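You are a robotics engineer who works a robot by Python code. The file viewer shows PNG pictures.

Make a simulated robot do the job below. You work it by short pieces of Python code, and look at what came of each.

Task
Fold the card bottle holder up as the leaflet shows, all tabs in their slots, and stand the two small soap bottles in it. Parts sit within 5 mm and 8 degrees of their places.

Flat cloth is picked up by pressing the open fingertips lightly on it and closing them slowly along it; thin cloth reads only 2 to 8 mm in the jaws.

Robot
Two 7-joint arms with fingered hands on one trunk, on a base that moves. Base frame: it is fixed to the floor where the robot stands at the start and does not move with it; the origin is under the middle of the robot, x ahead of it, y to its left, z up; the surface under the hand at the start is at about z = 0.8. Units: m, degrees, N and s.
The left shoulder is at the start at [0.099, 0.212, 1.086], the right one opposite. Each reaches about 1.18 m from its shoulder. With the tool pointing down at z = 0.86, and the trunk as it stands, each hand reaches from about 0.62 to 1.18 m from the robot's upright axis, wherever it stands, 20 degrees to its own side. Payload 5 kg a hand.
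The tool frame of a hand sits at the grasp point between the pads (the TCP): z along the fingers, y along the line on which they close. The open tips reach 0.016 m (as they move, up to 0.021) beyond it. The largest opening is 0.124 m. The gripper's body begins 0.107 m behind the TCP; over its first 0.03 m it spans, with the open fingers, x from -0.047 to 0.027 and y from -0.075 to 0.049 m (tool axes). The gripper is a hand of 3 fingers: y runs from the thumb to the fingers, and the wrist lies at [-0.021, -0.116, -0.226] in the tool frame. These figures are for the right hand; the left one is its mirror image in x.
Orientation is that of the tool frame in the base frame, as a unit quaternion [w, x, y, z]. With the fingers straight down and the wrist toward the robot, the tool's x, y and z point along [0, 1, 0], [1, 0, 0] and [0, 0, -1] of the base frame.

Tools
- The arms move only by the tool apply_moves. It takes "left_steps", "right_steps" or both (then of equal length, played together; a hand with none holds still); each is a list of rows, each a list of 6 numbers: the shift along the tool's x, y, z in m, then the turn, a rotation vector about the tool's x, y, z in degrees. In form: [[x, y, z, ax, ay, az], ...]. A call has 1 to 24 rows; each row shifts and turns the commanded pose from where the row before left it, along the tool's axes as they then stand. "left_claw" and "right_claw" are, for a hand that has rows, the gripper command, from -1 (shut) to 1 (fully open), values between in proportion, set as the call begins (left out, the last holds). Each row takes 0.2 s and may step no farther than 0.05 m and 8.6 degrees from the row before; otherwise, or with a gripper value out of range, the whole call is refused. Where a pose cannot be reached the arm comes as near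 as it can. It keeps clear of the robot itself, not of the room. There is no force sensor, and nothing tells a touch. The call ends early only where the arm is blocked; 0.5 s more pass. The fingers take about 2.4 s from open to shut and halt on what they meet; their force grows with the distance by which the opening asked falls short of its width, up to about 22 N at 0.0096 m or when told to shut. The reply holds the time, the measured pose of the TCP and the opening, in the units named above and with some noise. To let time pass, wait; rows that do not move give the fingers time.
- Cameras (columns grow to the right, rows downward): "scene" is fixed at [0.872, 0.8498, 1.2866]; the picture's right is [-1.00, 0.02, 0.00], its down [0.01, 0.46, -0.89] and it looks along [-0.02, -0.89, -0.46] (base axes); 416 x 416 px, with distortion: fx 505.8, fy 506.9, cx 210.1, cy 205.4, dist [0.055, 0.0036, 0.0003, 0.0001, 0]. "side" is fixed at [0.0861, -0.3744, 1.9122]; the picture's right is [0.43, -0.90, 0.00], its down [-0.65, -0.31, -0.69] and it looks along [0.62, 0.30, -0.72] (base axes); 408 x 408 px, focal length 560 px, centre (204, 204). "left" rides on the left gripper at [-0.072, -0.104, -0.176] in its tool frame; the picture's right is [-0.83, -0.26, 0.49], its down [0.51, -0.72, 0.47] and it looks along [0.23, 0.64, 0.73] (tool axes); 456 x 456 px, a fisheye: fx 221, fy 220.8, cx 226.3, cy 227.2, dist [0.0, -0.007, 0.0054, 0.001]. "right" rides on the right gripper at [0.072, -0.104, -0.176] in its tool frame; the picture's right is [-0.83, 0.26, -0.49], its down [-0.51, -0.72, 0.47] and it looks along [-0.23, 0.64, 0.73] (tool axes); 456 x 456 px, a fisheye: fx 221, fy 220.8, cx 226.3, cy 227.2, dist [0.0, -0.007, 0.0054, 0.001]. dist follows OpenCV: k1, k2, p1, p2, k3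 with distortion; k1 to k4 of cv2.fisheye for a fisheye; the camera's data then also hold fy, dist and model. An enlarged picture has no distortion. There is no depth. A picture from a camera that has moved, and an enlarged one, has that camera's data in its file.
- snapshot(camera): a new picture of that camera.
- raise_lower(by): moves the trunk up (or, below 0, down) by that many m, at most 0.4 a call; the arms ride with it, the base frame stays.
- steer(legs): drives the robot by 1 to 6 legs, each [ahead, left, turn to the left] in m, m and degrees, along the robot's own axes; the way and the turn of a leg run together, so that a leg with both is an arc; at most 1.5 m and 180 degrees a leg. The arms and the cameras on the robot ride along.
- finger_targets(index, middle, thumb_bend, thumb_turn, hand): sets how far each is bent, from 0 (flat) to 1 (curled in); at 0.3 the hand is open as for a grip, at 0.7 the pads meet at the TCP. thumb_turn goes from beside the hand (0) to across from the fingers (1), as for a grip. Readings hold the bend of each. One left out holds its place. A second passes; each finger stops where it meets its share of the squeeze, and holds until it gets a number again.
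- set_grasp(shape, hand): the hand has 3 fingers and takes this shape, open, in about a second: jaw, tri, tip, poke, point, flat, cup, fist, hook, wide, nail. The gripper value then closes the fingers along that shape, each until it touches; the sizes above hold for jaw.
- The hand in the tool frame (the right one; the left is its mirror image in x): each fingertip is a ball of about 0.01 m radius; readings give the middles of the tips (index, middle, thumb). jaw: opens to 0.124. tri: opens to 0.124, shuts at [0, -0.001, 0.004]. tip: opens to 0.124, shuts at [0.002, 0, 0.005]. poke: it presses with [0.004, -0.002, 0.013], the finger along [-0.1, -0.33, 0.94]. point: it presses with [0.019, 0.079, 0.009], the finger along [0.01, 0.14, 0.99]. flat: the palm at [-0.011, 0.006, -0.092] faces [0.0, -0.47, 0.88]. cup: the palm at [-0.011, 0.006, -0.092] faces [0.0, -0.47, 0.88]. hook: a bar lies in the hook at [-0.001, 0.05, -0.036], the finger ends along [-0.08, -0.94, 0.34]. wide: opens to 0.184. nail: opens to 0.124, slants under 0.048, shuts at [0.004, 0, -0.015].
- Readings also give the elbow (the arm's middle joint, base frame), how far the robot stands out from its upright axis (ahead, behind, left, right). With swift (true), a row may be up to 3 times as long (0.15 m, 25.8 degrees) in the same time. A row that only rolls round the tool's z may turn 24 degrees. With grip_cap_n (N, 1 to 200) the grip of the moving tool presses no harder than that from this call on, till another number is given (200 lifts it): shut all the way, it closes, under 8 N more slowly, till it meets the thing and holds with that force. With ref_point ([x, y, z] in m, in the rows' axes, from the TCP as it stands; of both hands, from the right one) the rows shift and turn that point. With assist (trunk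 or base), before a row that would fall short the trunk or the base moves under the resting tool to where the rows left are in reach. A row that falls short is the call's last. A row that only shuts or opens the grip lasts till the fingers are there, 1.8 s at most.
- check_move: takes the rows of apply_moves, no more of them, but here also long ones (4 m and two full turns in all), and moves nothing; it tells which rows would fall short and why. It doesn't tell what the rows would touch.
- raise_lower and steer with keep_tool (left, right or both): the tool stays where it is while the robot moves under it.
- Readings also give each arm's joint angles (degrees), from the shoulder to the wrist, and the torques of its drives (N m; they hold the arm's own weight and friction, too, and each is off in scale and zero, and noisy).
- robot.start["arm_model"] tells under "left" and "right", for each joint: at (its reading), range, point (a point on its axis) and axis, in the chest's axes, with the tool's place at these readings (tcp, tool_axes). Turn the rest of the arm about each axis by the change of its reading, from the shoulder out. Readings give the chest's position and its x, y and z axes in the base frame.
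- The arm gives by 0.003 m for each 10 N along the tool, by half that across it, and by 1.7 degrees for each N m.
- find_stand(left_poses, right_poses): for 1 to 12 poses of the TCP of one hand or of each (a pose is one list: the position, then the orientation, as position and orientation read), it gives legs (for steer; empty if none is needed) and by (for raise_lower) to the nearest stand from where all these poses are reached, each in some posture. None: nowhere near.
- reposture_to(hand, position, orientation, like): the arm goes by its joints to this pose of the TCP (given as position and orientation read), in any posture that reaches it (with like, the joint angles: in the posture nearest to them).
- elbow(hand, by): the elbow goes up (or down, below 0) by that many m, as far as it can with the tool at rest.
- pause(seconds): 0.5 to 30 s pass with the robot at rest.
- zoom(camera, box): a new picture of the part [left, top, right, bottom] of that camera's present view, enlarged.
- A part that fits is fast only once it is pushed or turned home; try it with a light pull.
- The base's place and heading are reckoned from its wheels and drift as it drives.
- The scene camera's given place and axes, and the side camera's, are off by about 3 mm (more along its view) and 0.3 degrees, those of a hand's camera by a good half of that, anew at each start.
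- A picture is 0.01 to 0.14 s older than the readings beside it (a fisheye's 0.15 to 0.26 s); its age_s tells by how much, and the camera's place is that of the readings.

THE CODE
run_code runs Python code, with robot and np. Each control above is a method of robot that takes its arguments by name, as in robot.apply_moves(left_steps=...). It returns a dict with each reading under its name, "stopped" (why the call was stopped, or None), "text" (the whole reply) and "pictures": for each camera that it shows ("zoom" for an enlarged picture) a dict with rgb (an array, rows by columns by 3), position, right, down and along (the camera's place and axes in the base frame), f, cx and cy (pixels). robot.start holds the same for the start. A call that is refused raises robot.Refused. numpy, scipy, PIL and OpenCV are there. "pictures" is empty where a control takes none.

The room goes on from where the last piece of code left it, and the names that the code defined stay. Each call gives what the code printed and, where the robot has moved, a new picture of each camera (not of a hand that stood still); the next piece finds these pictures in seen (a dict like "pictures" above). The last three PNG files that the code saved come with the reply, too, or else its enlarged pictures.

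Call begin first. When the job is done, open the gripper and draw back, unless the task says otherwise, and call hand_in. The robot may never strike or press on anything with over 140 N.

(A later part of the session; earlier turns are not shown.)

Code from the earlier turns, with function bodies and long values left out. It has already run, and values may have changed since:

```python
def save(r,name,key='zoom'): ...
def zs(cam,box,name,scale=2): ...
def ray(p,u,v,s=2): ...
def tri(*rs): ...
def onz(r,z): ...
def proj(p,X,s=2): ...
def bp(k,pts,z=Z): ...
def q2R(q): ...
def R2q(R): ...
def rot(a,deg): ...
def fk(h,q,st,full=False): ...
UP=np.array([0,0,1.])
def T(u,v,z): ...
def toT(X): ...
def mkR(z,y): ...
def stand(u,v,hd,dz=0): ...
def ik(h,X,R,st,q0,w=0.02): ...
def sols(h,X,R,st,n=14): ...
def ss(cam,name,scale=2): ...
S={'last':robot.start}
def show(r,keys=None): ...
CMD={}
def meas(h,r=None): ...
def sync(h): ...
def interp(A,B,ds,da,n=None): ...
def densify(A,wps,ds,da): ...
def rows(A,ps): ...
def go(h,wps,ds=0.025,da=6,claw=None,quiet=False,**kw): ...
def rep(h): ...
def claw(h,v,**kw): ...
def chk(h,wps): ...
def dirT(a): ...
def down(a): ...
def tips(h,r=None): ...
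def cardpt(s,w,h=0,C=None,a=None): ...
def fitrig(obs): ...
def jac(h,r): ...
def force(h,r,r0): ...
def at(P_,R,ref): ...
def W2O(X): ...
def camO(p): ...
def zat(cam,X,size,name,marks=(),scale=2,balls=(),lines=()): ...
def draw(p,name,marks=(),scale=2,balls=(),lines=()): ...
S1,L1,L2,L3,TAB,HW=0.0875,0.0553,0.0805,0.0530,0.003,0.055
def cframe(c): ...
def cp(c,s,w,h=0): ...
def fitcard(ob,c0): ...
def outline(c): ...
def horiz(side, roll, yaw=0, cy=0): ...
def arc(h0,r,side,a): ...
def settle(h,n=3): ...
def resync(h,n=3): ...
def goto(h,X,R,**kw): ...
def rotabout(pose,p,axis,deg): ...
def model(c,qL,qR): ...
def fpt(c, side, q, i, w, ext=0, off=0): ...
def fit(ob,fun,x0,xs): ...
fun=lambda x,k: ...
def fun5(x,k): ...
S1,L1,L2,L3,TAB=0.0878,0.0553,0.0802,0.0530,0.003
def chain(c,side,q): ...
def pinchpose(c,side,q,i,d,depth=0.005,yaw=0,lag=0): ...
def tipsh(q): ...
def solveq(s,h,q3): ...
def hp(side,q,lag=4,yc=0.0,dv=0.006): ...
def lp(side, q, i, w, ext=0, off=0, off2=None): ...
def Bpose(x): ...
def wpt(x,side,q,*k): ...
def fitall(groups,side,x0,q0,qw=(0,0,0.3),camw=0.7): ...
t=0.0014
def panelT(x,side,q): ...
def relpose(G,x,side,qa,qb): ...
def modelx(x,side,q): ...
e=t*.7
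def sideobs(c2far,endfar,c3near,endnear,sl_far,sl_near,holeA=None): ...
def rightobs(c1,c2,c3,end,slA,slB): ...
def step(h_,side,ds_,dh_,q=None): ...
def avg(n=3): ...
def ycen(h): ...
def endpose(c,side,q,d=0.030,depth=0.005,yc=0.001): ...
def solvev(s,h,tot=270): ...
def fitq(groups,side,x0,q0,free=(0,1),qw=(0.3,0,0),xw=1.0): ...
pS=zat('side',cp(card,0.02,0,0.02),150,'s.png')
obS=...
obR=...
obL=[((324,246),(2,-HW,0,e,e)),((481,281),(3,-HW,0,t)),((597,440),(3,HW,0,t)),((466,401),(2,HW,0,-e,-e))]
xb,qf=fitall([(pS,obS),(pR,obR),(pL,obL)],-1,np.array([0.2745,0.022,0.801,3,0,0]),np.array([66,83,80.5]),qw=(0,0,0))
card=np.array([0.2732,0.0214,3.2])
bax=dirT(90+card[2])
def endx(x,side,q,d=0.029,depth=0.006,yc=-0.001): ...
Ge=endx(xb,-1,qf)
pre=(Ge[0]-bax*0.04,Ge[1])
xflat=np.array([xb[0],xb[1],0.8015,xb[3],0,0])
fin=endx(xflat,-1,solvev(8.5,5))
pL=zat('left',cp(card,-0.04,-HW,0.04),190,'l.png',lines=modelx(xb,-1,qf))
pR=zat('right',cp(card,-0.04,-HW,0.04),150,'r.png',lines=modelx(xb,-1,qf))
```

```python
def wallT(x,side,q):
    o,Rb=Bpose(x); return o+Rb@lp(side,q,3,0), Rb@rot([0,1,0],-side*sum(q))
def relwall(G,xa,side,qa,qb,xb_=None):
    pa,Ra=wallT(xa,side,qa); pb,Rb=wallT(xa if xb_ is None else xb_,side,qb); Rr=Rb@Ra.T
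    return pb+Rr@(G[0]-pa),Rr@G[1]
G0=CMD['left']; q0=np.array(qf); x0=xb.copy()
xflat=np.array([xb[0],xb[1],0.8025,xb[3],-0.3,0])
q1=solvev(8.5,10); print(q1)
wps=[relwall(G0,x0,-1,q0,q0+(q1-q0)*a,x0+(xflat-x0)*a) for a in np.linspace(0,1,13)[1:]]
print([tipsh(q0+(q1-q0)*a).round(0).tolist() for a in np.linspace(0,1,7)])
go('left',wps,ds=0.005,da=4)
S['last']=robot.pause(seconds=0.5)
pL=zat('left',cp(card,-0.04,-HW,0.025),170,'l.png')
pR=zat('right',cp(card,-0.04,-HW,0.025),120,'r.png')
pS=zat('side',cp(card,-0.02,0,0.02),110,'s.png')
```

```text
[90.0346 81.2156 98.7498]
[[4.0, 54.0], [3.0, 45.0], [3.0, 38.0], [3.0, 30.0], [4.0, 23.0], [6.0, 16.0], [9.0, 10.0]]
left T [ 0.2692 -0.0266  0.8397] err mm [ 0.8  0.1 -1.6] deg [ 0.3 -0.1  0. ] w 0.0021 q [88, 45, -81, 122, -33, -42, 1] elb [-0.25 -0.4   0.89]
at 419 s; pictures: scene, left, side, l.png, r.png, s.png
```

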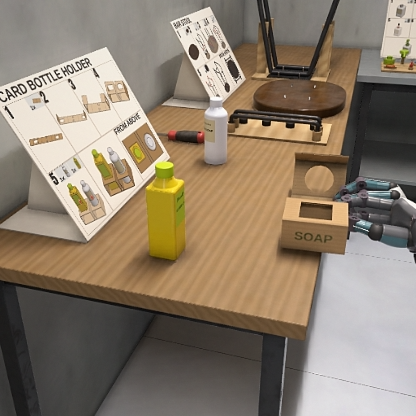

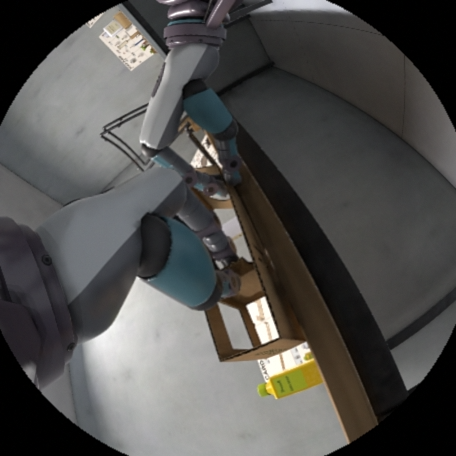

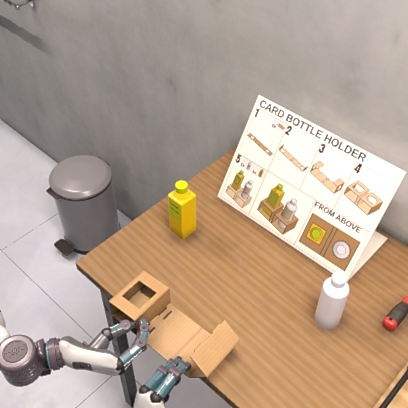

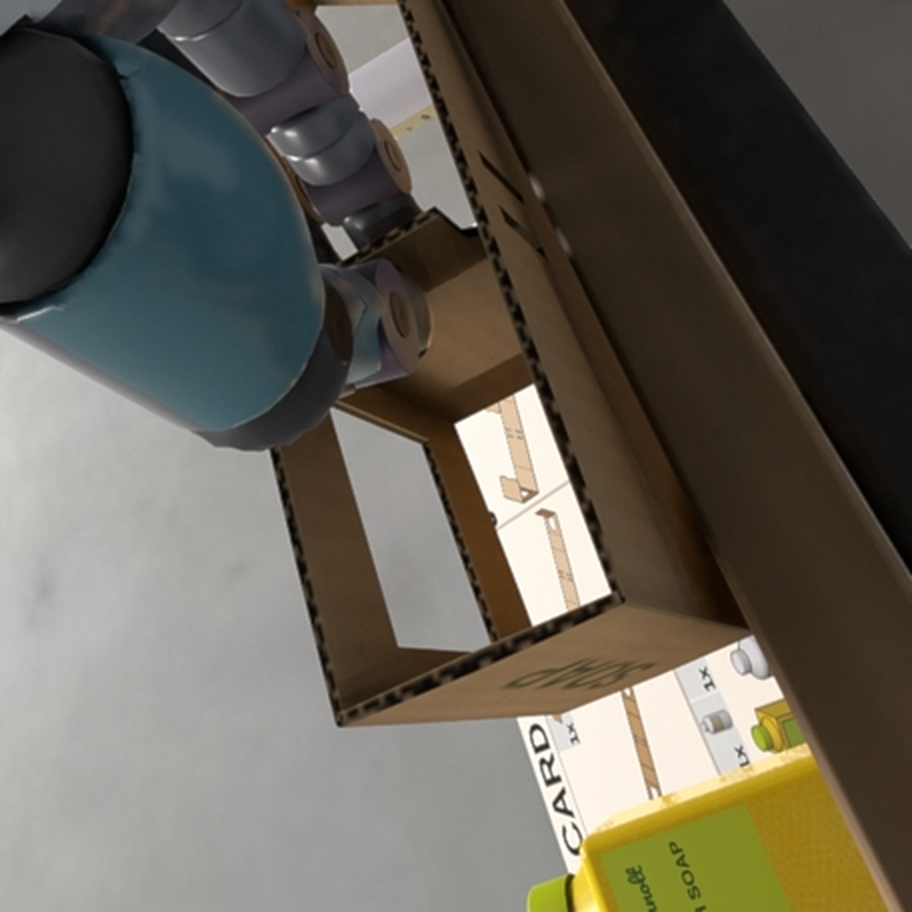

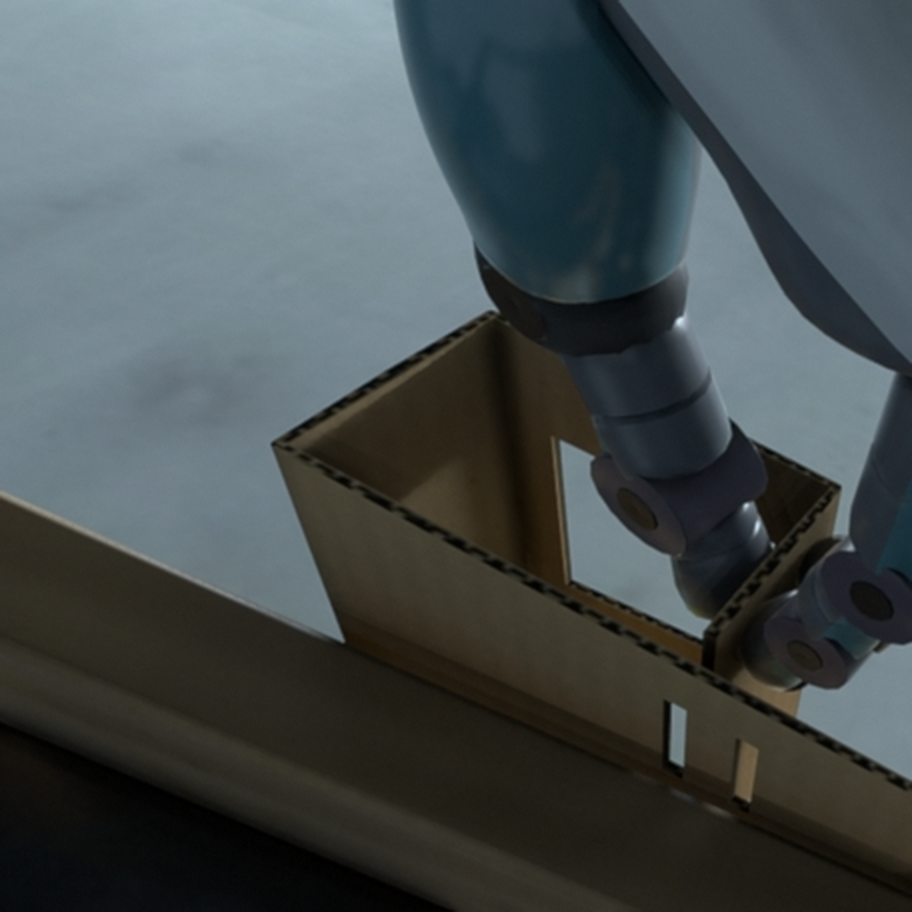

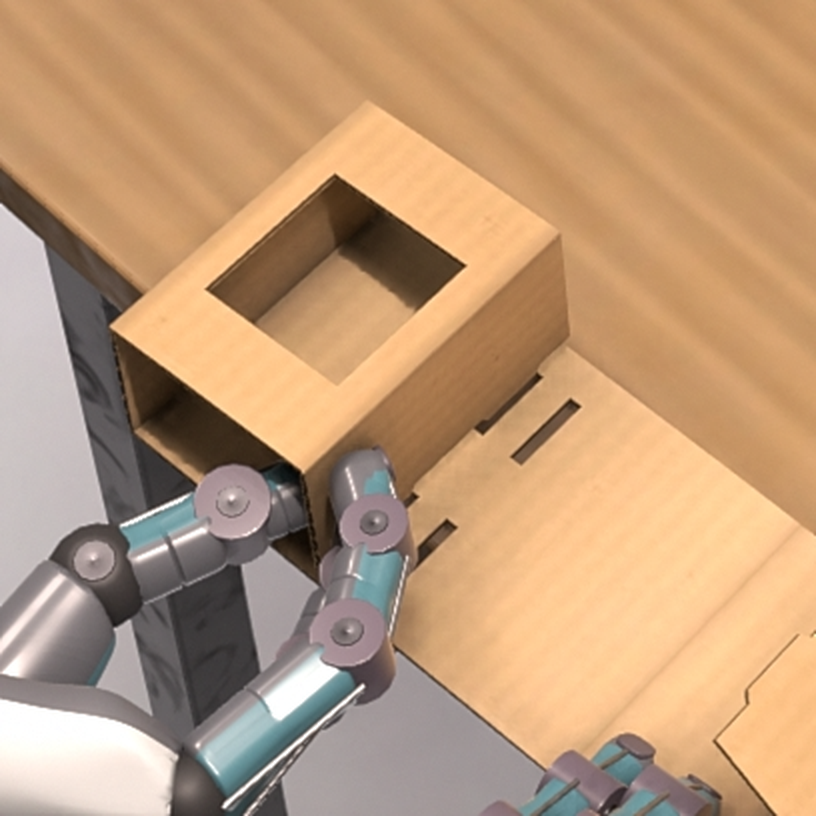

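```python
obS=[((135,432),(0,-HW,0,e,e)),((111,328),(1,-HW,0,e,e)),((369,100),(1,HW,0,e,e)),((304,473),(2,-HW,0,e,e)),((560,234),(2,HW,0,e,e)),((570,338),(3,HW,0,t)),((581,405),(-1,0.0418,-0.0102,-t)),((457,526),(-1,-0.0142,-0.0102,-t)),((543,379),(-1,0.0418,0.0058,-t))]
obR=[((272,444),(0,-HW,0,e,e)),((491,311),(1,-HW,0,e,e)),((841,485),(2,-HW,0,e,e)),((714,640),(3,-HW,0,t)),((665,699),(-1,-0.0418,0.0102,t)),((735,737),(-1,-0.0418,-0.0058,t))]
obL=[((625,602),(0,-HW,0,e,e)),((337,726),(1,-HW,0,e,e)),((434,207),(3,-HW,0,t)),((454,423),(2,HW,0,-e,-e))]
xb,qf=fitall([(pS,obS),(pR,obR),(pL,obL)],-1,xb,q1,qw=(0,0,0))
print(sum(qf))
```

```text
base [0.274  0.0213 0.8072] [ 3.6 -0.4  2.3] q [87.5 88.1 91.5] tip [7.5 4. ] camoff [-0.1  0.5  0.7  0.6 -0.  -0.9 -0.5 -0.4  0.2]
res [1.1 0.8 0.5 0.4 0.6 0.5 0.6 0.5 0.6 0.8 0.1 0.6 0.5 0.3 0.3 0.1 0.3 0.  0.2]
267.14003721546044
at 419 s; pictures: none, as the robot has not moved
```

```python
r0=avg(2)
qn=solvev(8.0,0.0,269.0)
go('left',[relwall(CMD['left'],xb,-1,qf,qn)],ds=0.001,da=0.5)
S['last']=robot.pause(seconds=0.5)
pL=zat('left',cp(card,-0.04,-HW,0.025),170,'l.png')
pR=zat('right',cp(card,-0.04,-HW,0.025),120,'r.png')
pS=zat('side',cp(card,-0.02,0,0.02),110,'s.png')
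```

```text
left T [ 0.2703 -0.0268  0.8363] err mm [ 1.7 -0.  -1. ] deg [ 0.3  0.1 -0. ] w 0.0021 q [88, 45, -82, 122, -32, -42, 0] elb [-0.25 -0.39  0.89]
at 422 s; pictures: scene, left, side, l.png, r.png, s.png
```

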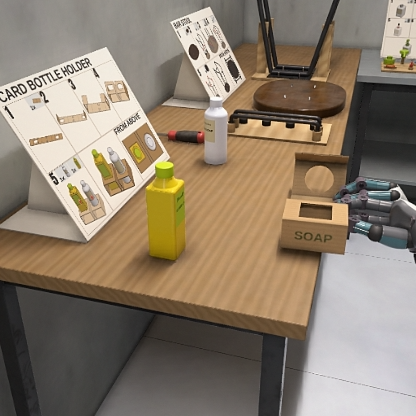

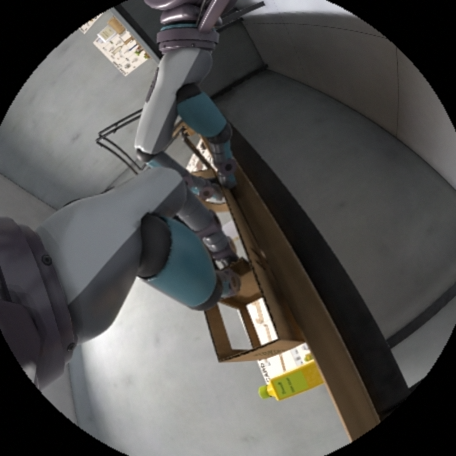

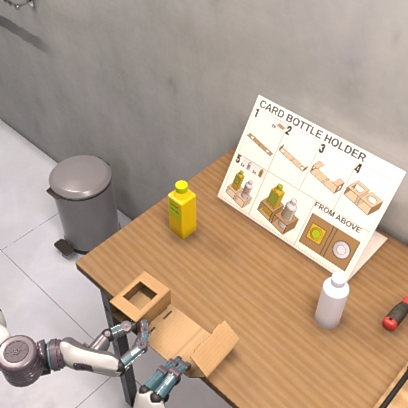

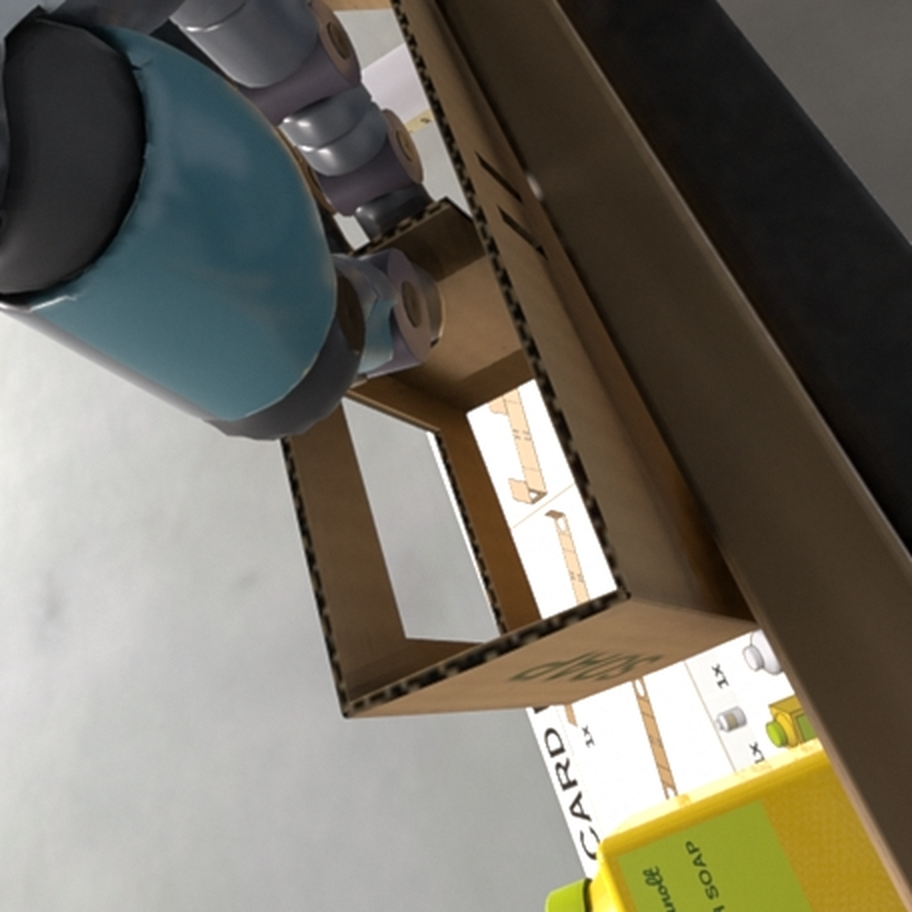

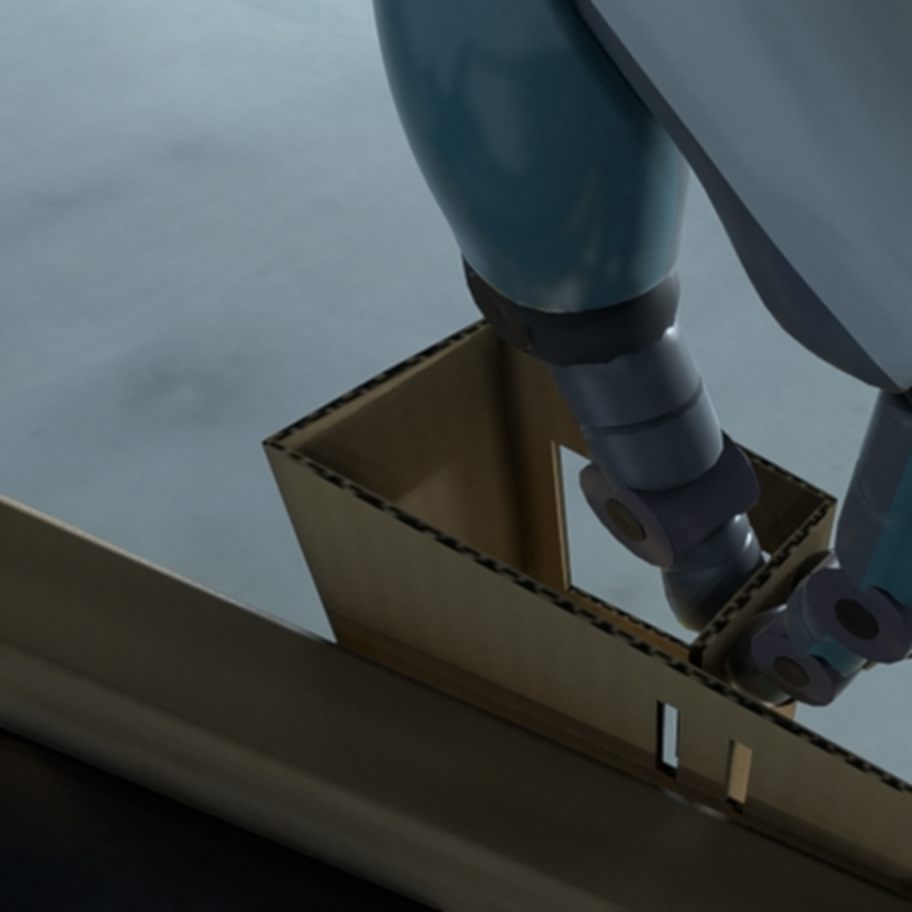

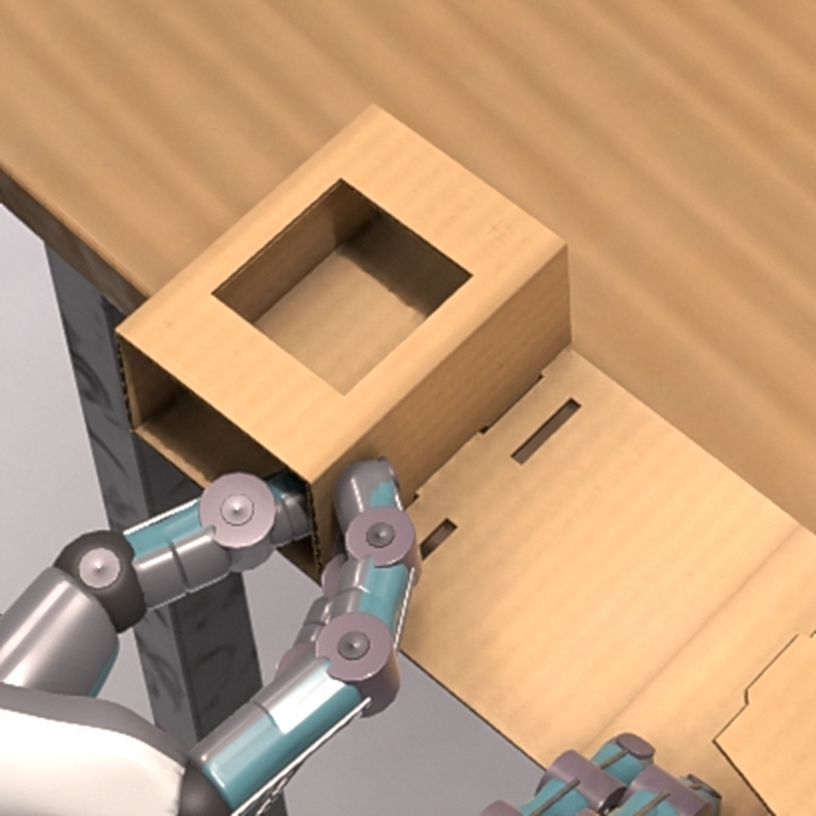

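```python
obS=[((135,432),(0,-HW,0,e,e)),((115,331),(1,-HW,0,e,e)),((373,103),(1,HW,0,e,e)),((312,483),(2,-HW,0,e,e)),((568,243),(2,HW,0,e,e)),((573,344),(3,HW,0,t)),((581,404),(-1,0.0418,-0.0102,-t)),((457,526),(-1,-0.0142,-0.0102,-t)),((543,379),(-1,0.0418,0.0058,-t))]
obR=[((262,443),(0,-HW,0,e,e)),((837,498),(2,-HW,0,e,e)),((703,653),(3,-HW,0,t)),((657,699),(-1,-0.0418,0.0102,t)),((727,738),(-1,-0.0418,-0.0058,t))]
obL=[((632,597),(0,-HW,0,e,e)),((343,718),(1,-HW,0,e,e)),((446,197),(3,-HW,0,t)),((466,413),(2,HW,0,-e,-e))]
xb,qf=fitall([(pS,obS),(pR,obR),(pL,obL)],-1,xb,q1,qw=(0,0,0))
print(sum(qf))
```

```text
base [0.2743 0.0213 0.8069] [ 3.7 -0.4  2.5] q [89.7 88.2 90.6] tip [6.5 0.8] camoff [-0.4  0.2  0.3  0.4 -0.5 -0.8 -0.1  0.4  0.6]
res [1.1 0.4 0.3 0.4 0.2 0.3 0.7 0.4 0.8 0.7 0.5 0.3 0.1 0.4 0.1 0.1 0.3 0.2]
268.5268684417743
at 422 s; pictures: none, as the robot has not moved
```

```python
qn=solvev(8.2,0.8,269.5)
go('left',[relwall(CMD['left'],xb,-1,qf,qn)],ds=0.001,da=0.5)
X,R=CMD['left']
go('left',[(X-UP*0.002,R)],ds=0.0007)
S['last']=robot.pause(seconds=0.5)
pL=zat('left',cp(card,-0.04,-HW,0.025),170,'l.png')
pR=zat('right',cp(card,-0.04,-HW,0.025),120,'r.png')
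pS=zat('side',cp(card,-0.02,0,0.02),110,'s.png')
```

```text
left T [ 0.2688 -0.0267  0.8349] err mm [ 1.4  0.1 -2.6] deg [ 0.2 -0.2 -0.3] w 0.0006 q [89, 45, -82, 122, -30, -43, -1] elb [-0.26 -0.39  0.9 ]
left T [ 0.2689 -0.0267  0.8338] err mm [ 1.5  0.1 -1.7] deg [ 0.2 -0.2 -0.3] w 0.0006 q [89, 45, -82, 122, -30, -43, -1] elb [-0.26 -0.39  0.9 ]
at 424 s; pictures: scene, side, l.png, r.png, s.png
```

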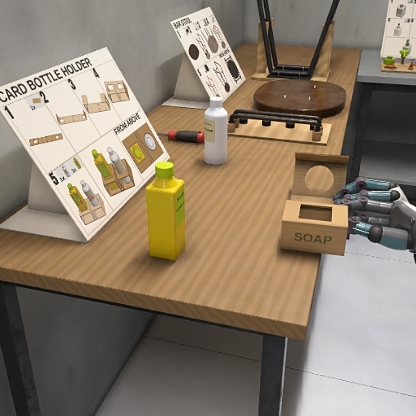

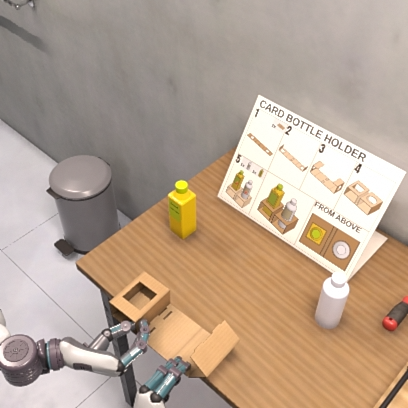

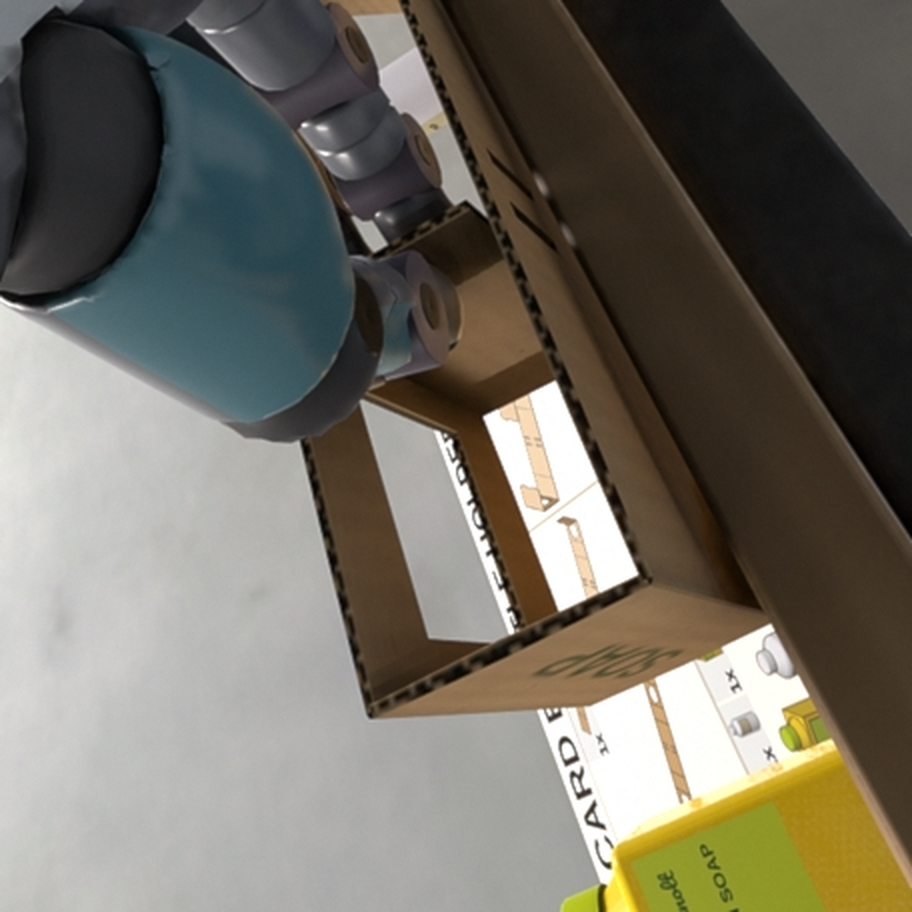

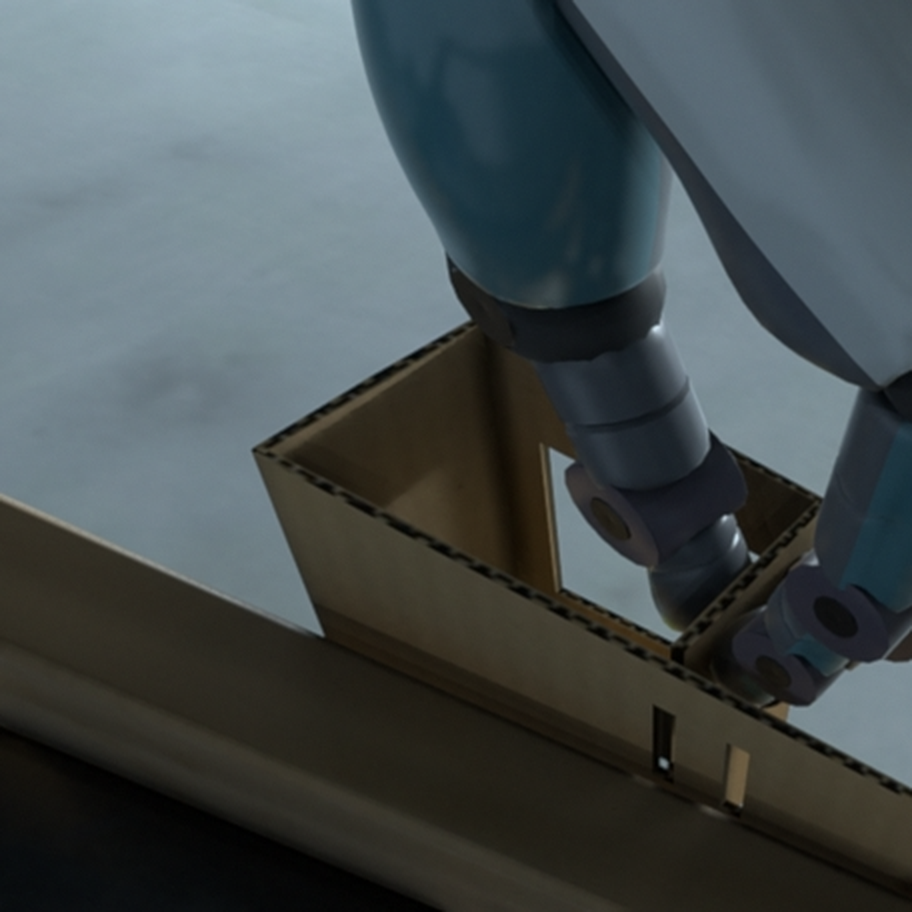

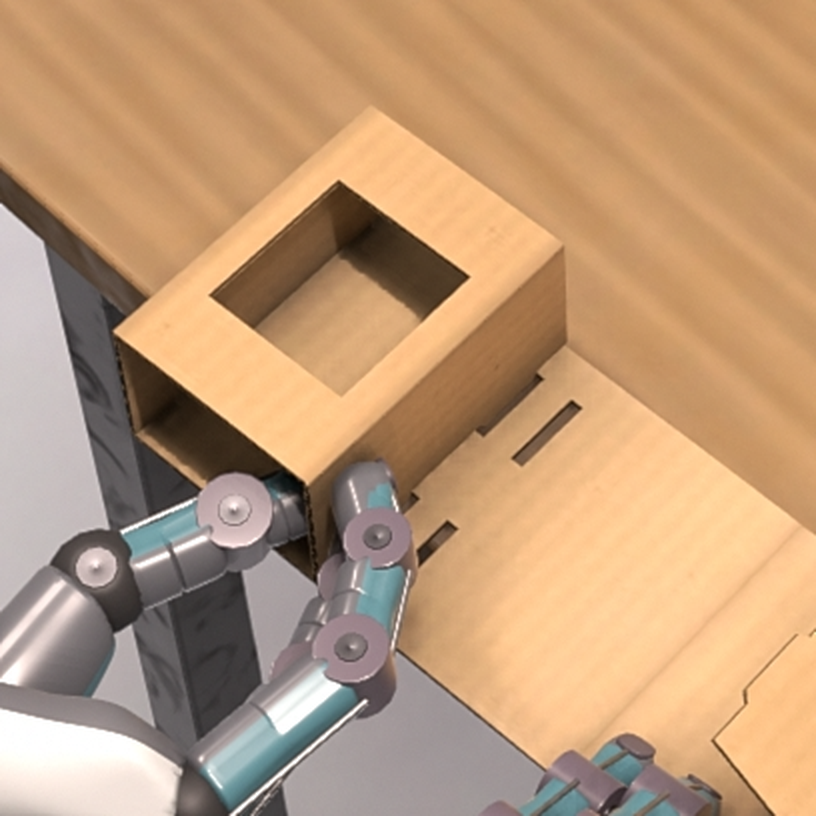

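```python
obS=[((136,435),(0,-HW,0,e,e)),((113,333),(1,-HW,0,e,e)),((371,105),(1,HW,0,e,e)),((309,484),(2,-HW,0,e,e)),((565,245),(2,HW,0,e,e)),((567,343),(3,HW,0,t)),((582,407),(-1,0.0418,-0.0102,-t)),((459,528),(-1,-0.0142,-0.0102,-t)),((544,380),(-1,0.0418,0.0058,-t))]
obR=[((252,450),(0,-HW,0,e,e)),((822,499),(2,-HW,0,e,e)),((683,653),(3,-HW,0,t)),((652,704),(-1,-0.0418,0.0102,t)),((723,742),(-1,-0.0418,-0.0058,t))]
obL=[((653,583),(0,-HW,0,e,e)),((368,719),(1,-HW,0,e,e)),((467,200),(3,-HW,0,t)),((484,415),(2,HW,0,-e,-e))]
xb,qf=fitall([(pS,obS),(pR,obR),(pL,obL)],-1,xb,q1,qw=(0,0,0))
print(sum(qf))
pR2=zat('right',wpt(xb,-1,qf,-1,-0.04,0.004),76,'r.png')
pS2=zat('side',wpt(xb,-1,qf,-1,0.028,0.004),68,'s.png')
```

```text
base [0.2742 0.0215 0.8061] [ 3.6 -0.3  1.9] q [88.6 89.9 91.8] tip [ 9.3 -0.2] camoff [-0.1  0.5  0.6  0.2 -0.6 -0.6 -0.   0.2  0. ]
res [0.9 0.7 0.5 0.5 0.1 0.4 0.5 0.3 0.4 0.6 1.  0.4 0.2 0.3 0.4 0.2 0.3 0.3]
270.3614905977942
at 424 s; pictures: r.png, s.png
```

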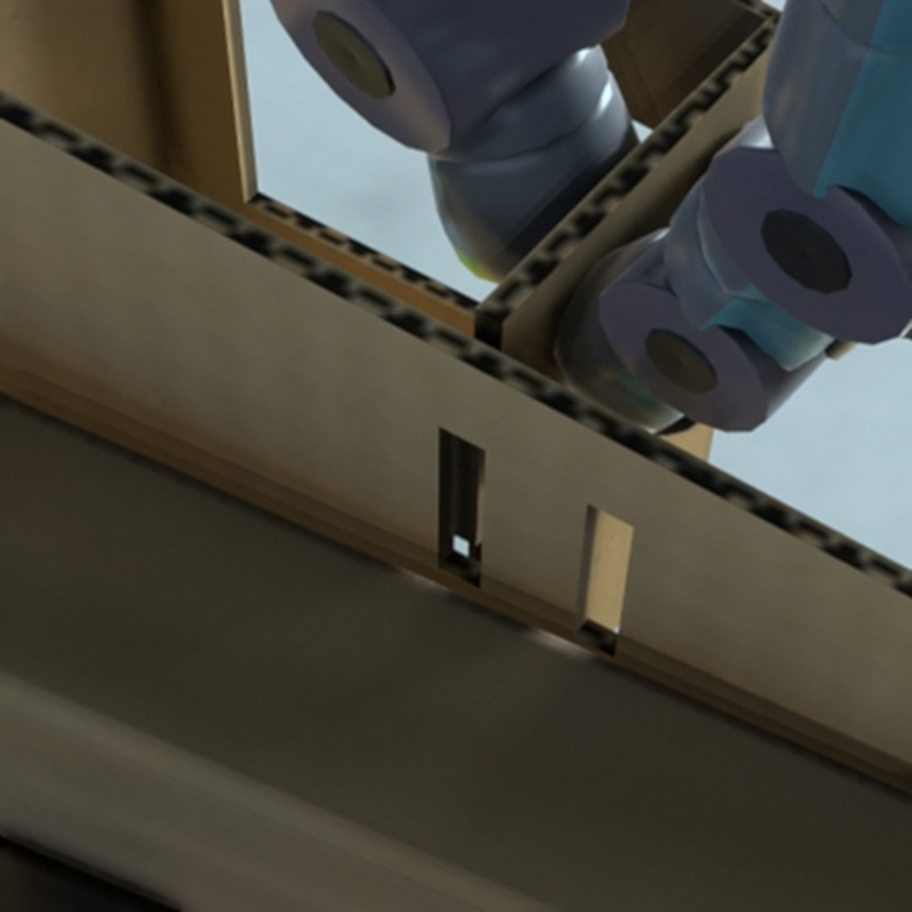

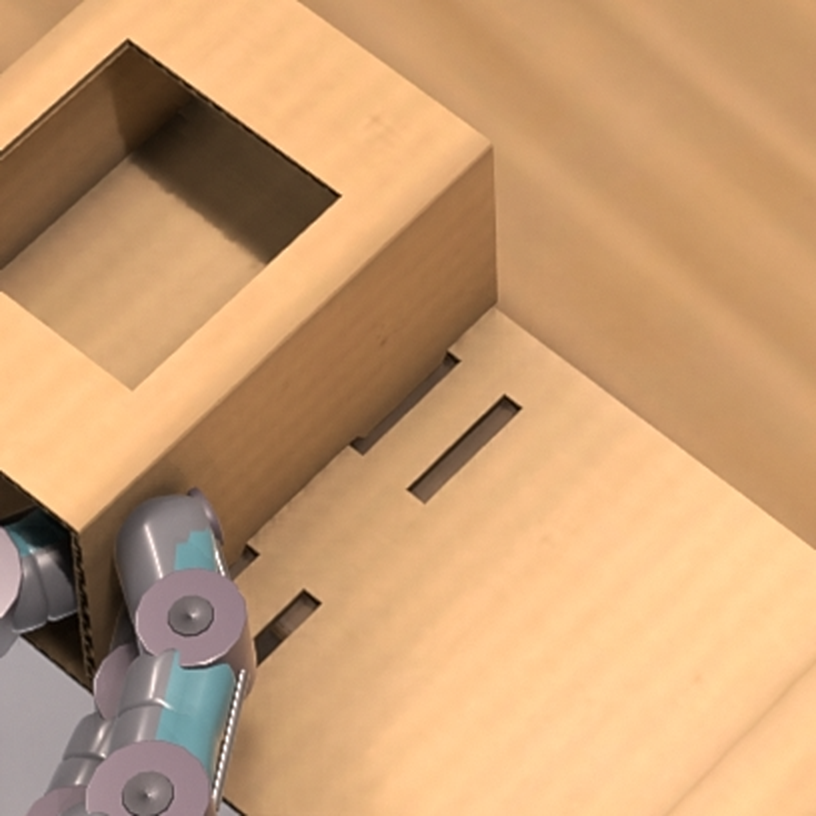

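```python
X,R=CMD['left']
go('left',[(X+dirT(card[2])*0.0014,R)],ds=0.0005)
S['last']=robot.pause(seconds=0.5)
pL=zat('left',cp(card,-0.04,-HW,0.025),170,'l.png')
pR=zat('right',cp(card,-0.04,-HW,0.025),120,'r.png')
pS=zat('side',cp(card,-0.02,0,0.02),110,'s.png')
```

```text
left T [ 0.2708 -0.0285  0.8321] err mm [ 2.  -1.8 -3.4] deg [ 0.2 -0.2 -0.3] w 0.0006 q [89, 45, -82, 122, -31, -43, -1] elb [-0.25 -0.39  0.9 ]
at 425 s; pictures: scene, side, l.png, r.png, s.png
```

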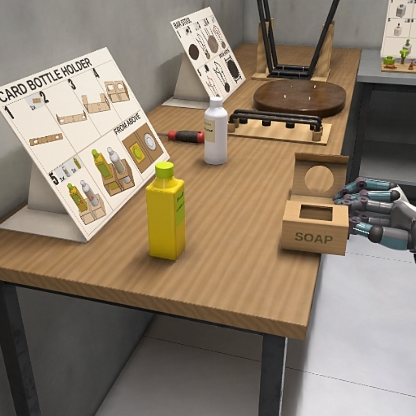

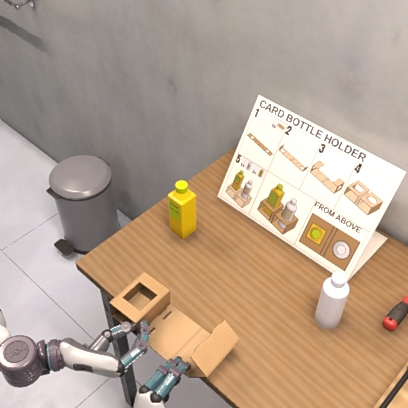

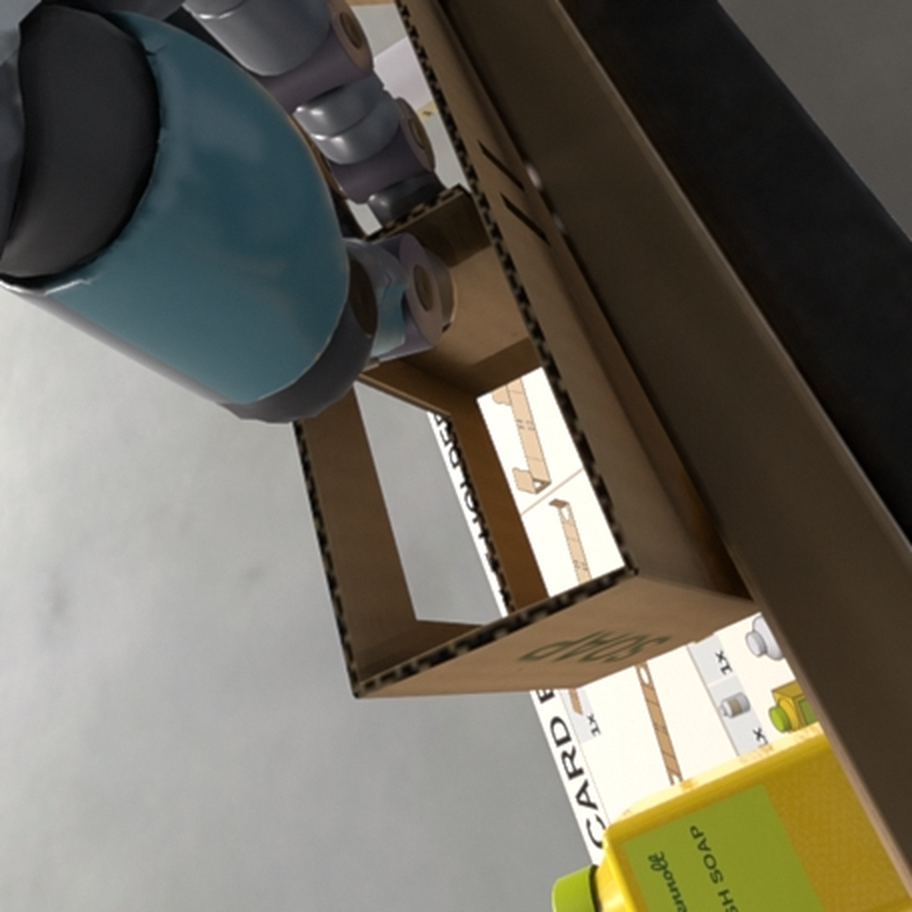

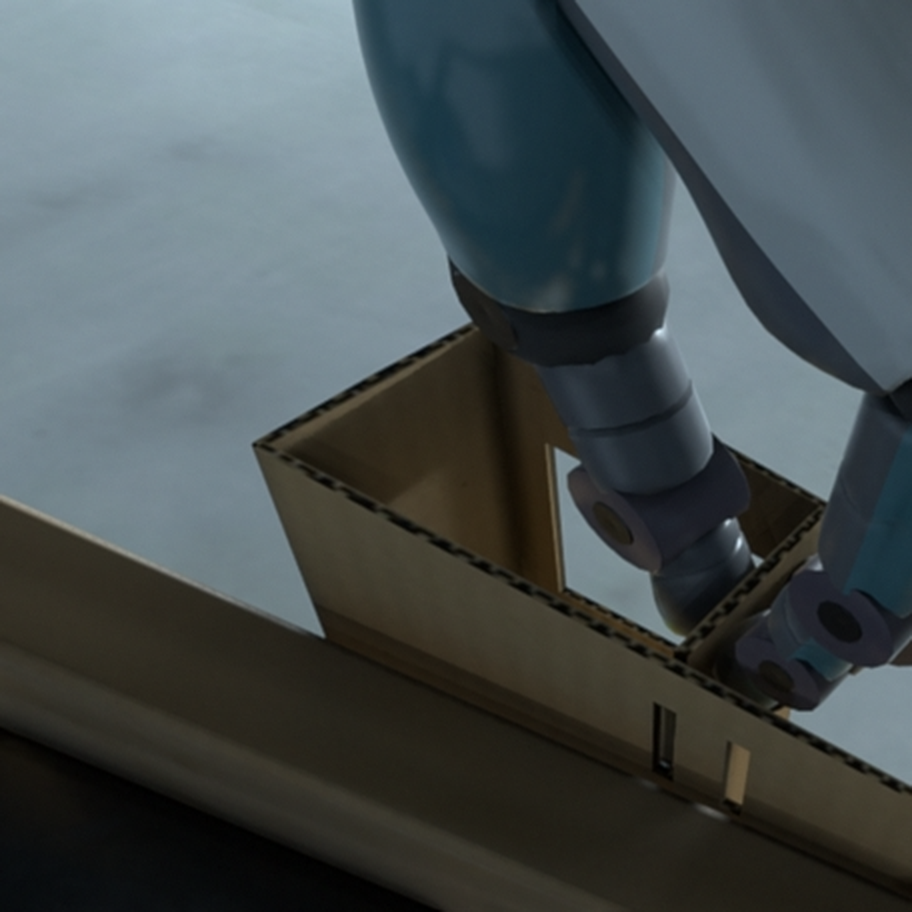

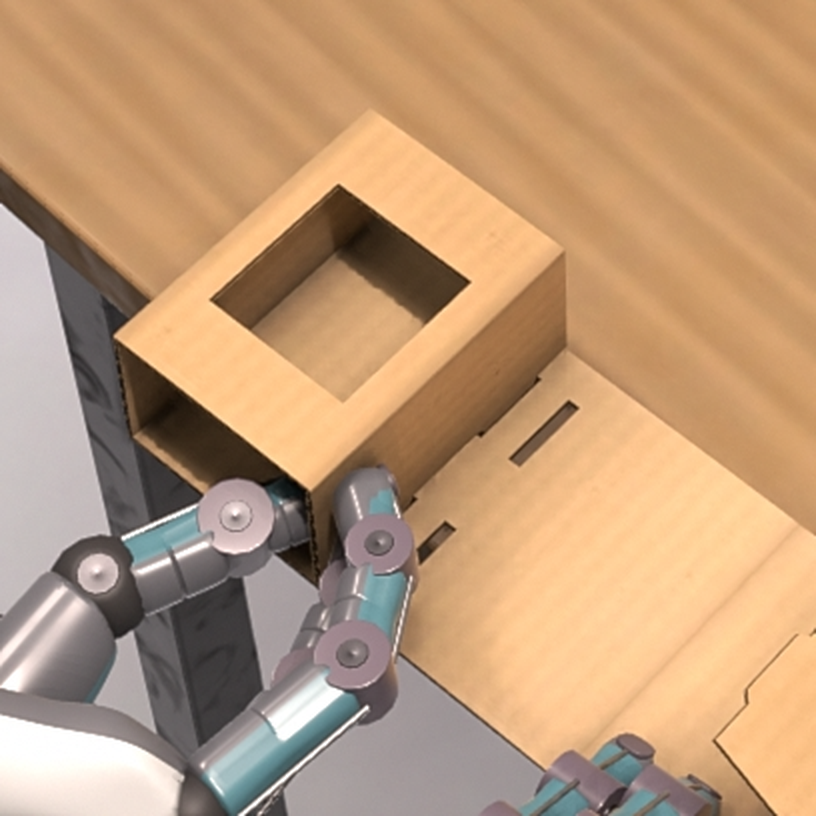

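```python
obS=[((133,437),(0,-HW,0,e,e)),((114,339),(1,-HW,0,e,e)),((371,109),(1,HW,0,e,e)),((310,490),(2,-HW,0,e,e)),((566,251),(2,HW,0,e,e)),((567,347),(3,HW,0,t)),((579,407),(-1,0.0418,-0.0102,-t)),((456,528),(-1,-0.0142,-0.0102,-t)),((541,381),(-1,0.0418,0.0058,-t))]
obR=[((252,445),(0,-HW,0,e,e)),((826,504),(2,-HW,0,e,e)),((685,657),(3,-HW,0,t)),((652,702),(-1,-0.0418,0.0102,t)),((723,740),(-1,-0.0418,-0.0058,t))]
obL=[((639,571),(0,-HW,0,e,e)),((355,698),(1,-HW,0,e,e)),((460,184),(3,-HW,0,t)),((477,398),(2,HW,0,-e,-e))]
xb,qf=fitall([(pS,obS),(pR,obR),(pL,obL)],-1,xb,q1,qw=(0,0,0))
print(sum(qf))
r0=avg(3)
c1R=wpt(xb,1,[0,0,0],0,0); bx=Bpose(xb)[1][:,1]
G=CMD['left']
go('left',[rotabout(G,c1R,bx,-xb[5])],ds=0.0007,da=0.4)
r1=avg(3); print(force('left',r1,r0)); rep('left')
pR=zat('right',cp(card,-0.04,-HW,0.025),120,'r.png')
pL=zat('left',cp(card,-0.04,-HW,0.025),170,'l.png')
```

```text
base [0.2739 0.0208 0.8061] [ 3.9 -0.4  1.9] q [90.3 89.1 91.5] tip [ 8.2 -1.4] camoff [-0.1  0.4  0.6  0.2 -0.6 -0.7 -0.1  0.2  0.1]
res [1.  1.  0.6 0.8 0.2 0.3 0.6 0.6 0.5 0.9 0.9 0.3 0.3 0.4 0.3 0.1 0.3 0.1]
270.868746452641
left T [ 0.269  -0.0275  0.8299] err mm [ 1.3 -0.7 -2.4] deg [0.  0.  0.1] w 0.001 q [87, 45, -81, 122, -33, -42, 1] elb [-0.25 -0.39  0.89]
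[0.9 1.  0.5]
left T [ 0.2692 -0.0276  0.8298] err mm [ 1.4 -0.7 -2.5] deg [0.  0.  0.1] w 0.001 q [87, 45, -81, 122, -33, -42, 1] elb [-0.25 -0.39  0.89]
at 429 s; pictures: scene, right, side, r.png, l.png
```

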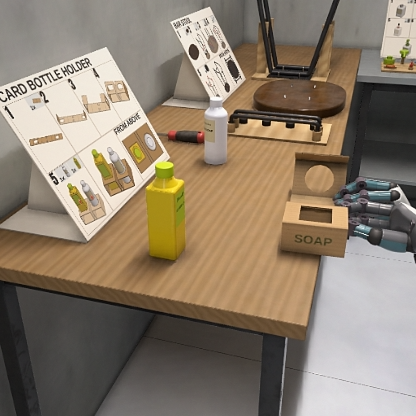

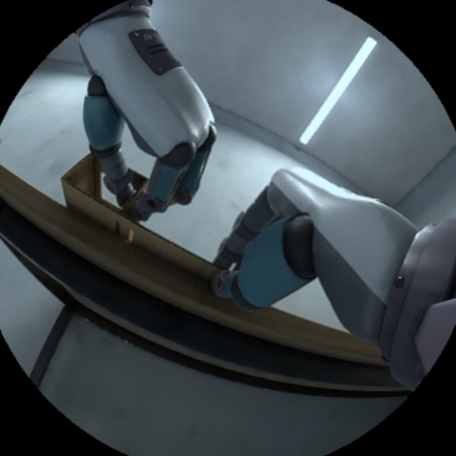

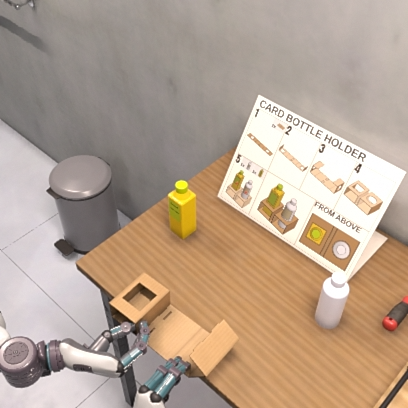

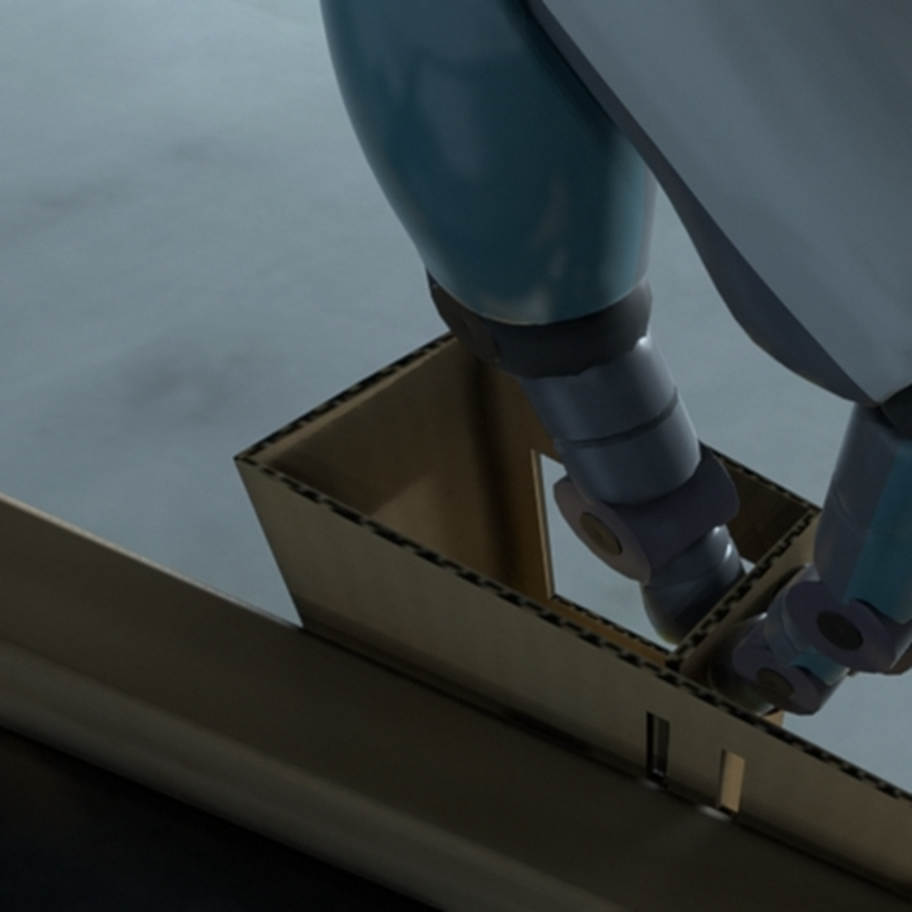

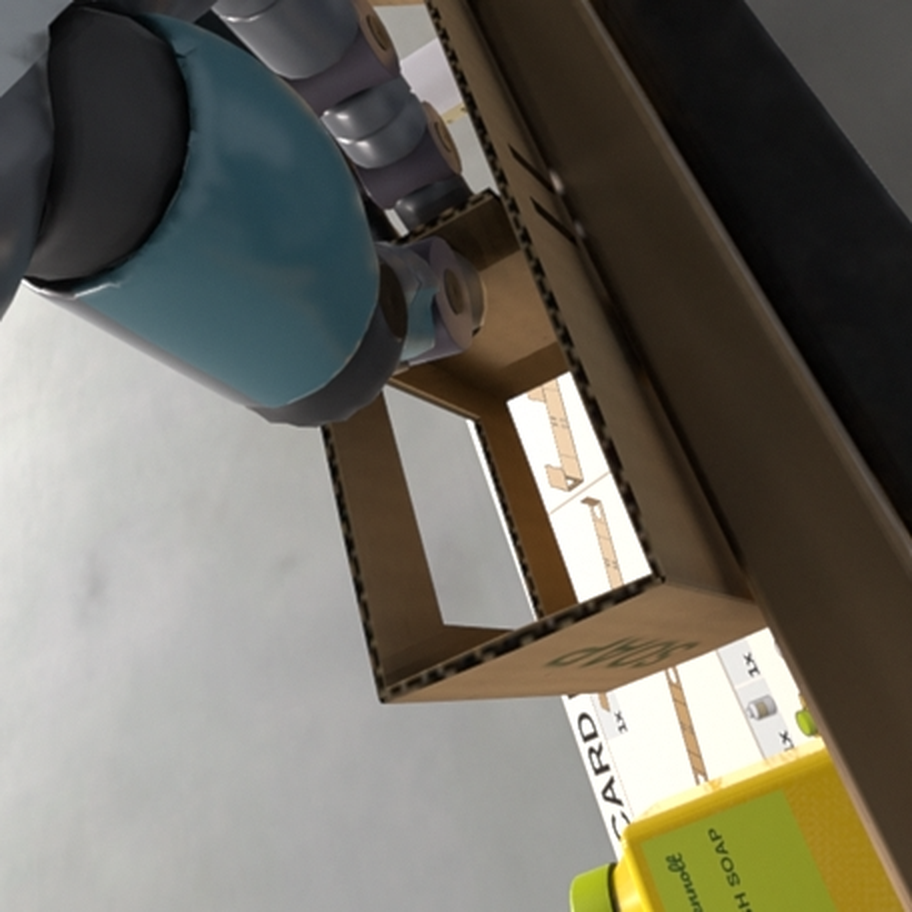

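```python
for i in range(4):
    X,R=CMD['left']
    go('left',[(X-UP*0.001,R)],ds=0.0005,quiet=True)
    r1=avg(2); F=force('left',r1,r0); print(i,F,toT(np.array(r1['left_position'])).round(4))
    if np.linalg.norm(F)>9: break
pR=zat('right',wpt(xb,-1,qf,-1,-0.04,0.004),76,'r.png')
pL=zat('left',wpt(xb,-1,qf,-1,-0.05,0.008),76,'l.png')
pC=zat('scene',cp(card,-0.06,0,0.02),100,'sc.png')
```

```text
0 [0.9 0.6 0.5] [ 0.2692 -0.0277  0.8299]
1 [-0.6  0.   0.8] [ 0.269  -0.0276  0.829 ]
2 [1.8 2.  0.1] [ 0.2694 -0.0279  0.8291]
3 [1.9 2.  0.8] [ 0.2679 -0.0279  0.8281]
at 436 s; pictures: scene, left, side, r.png, l.png, sc.png
```

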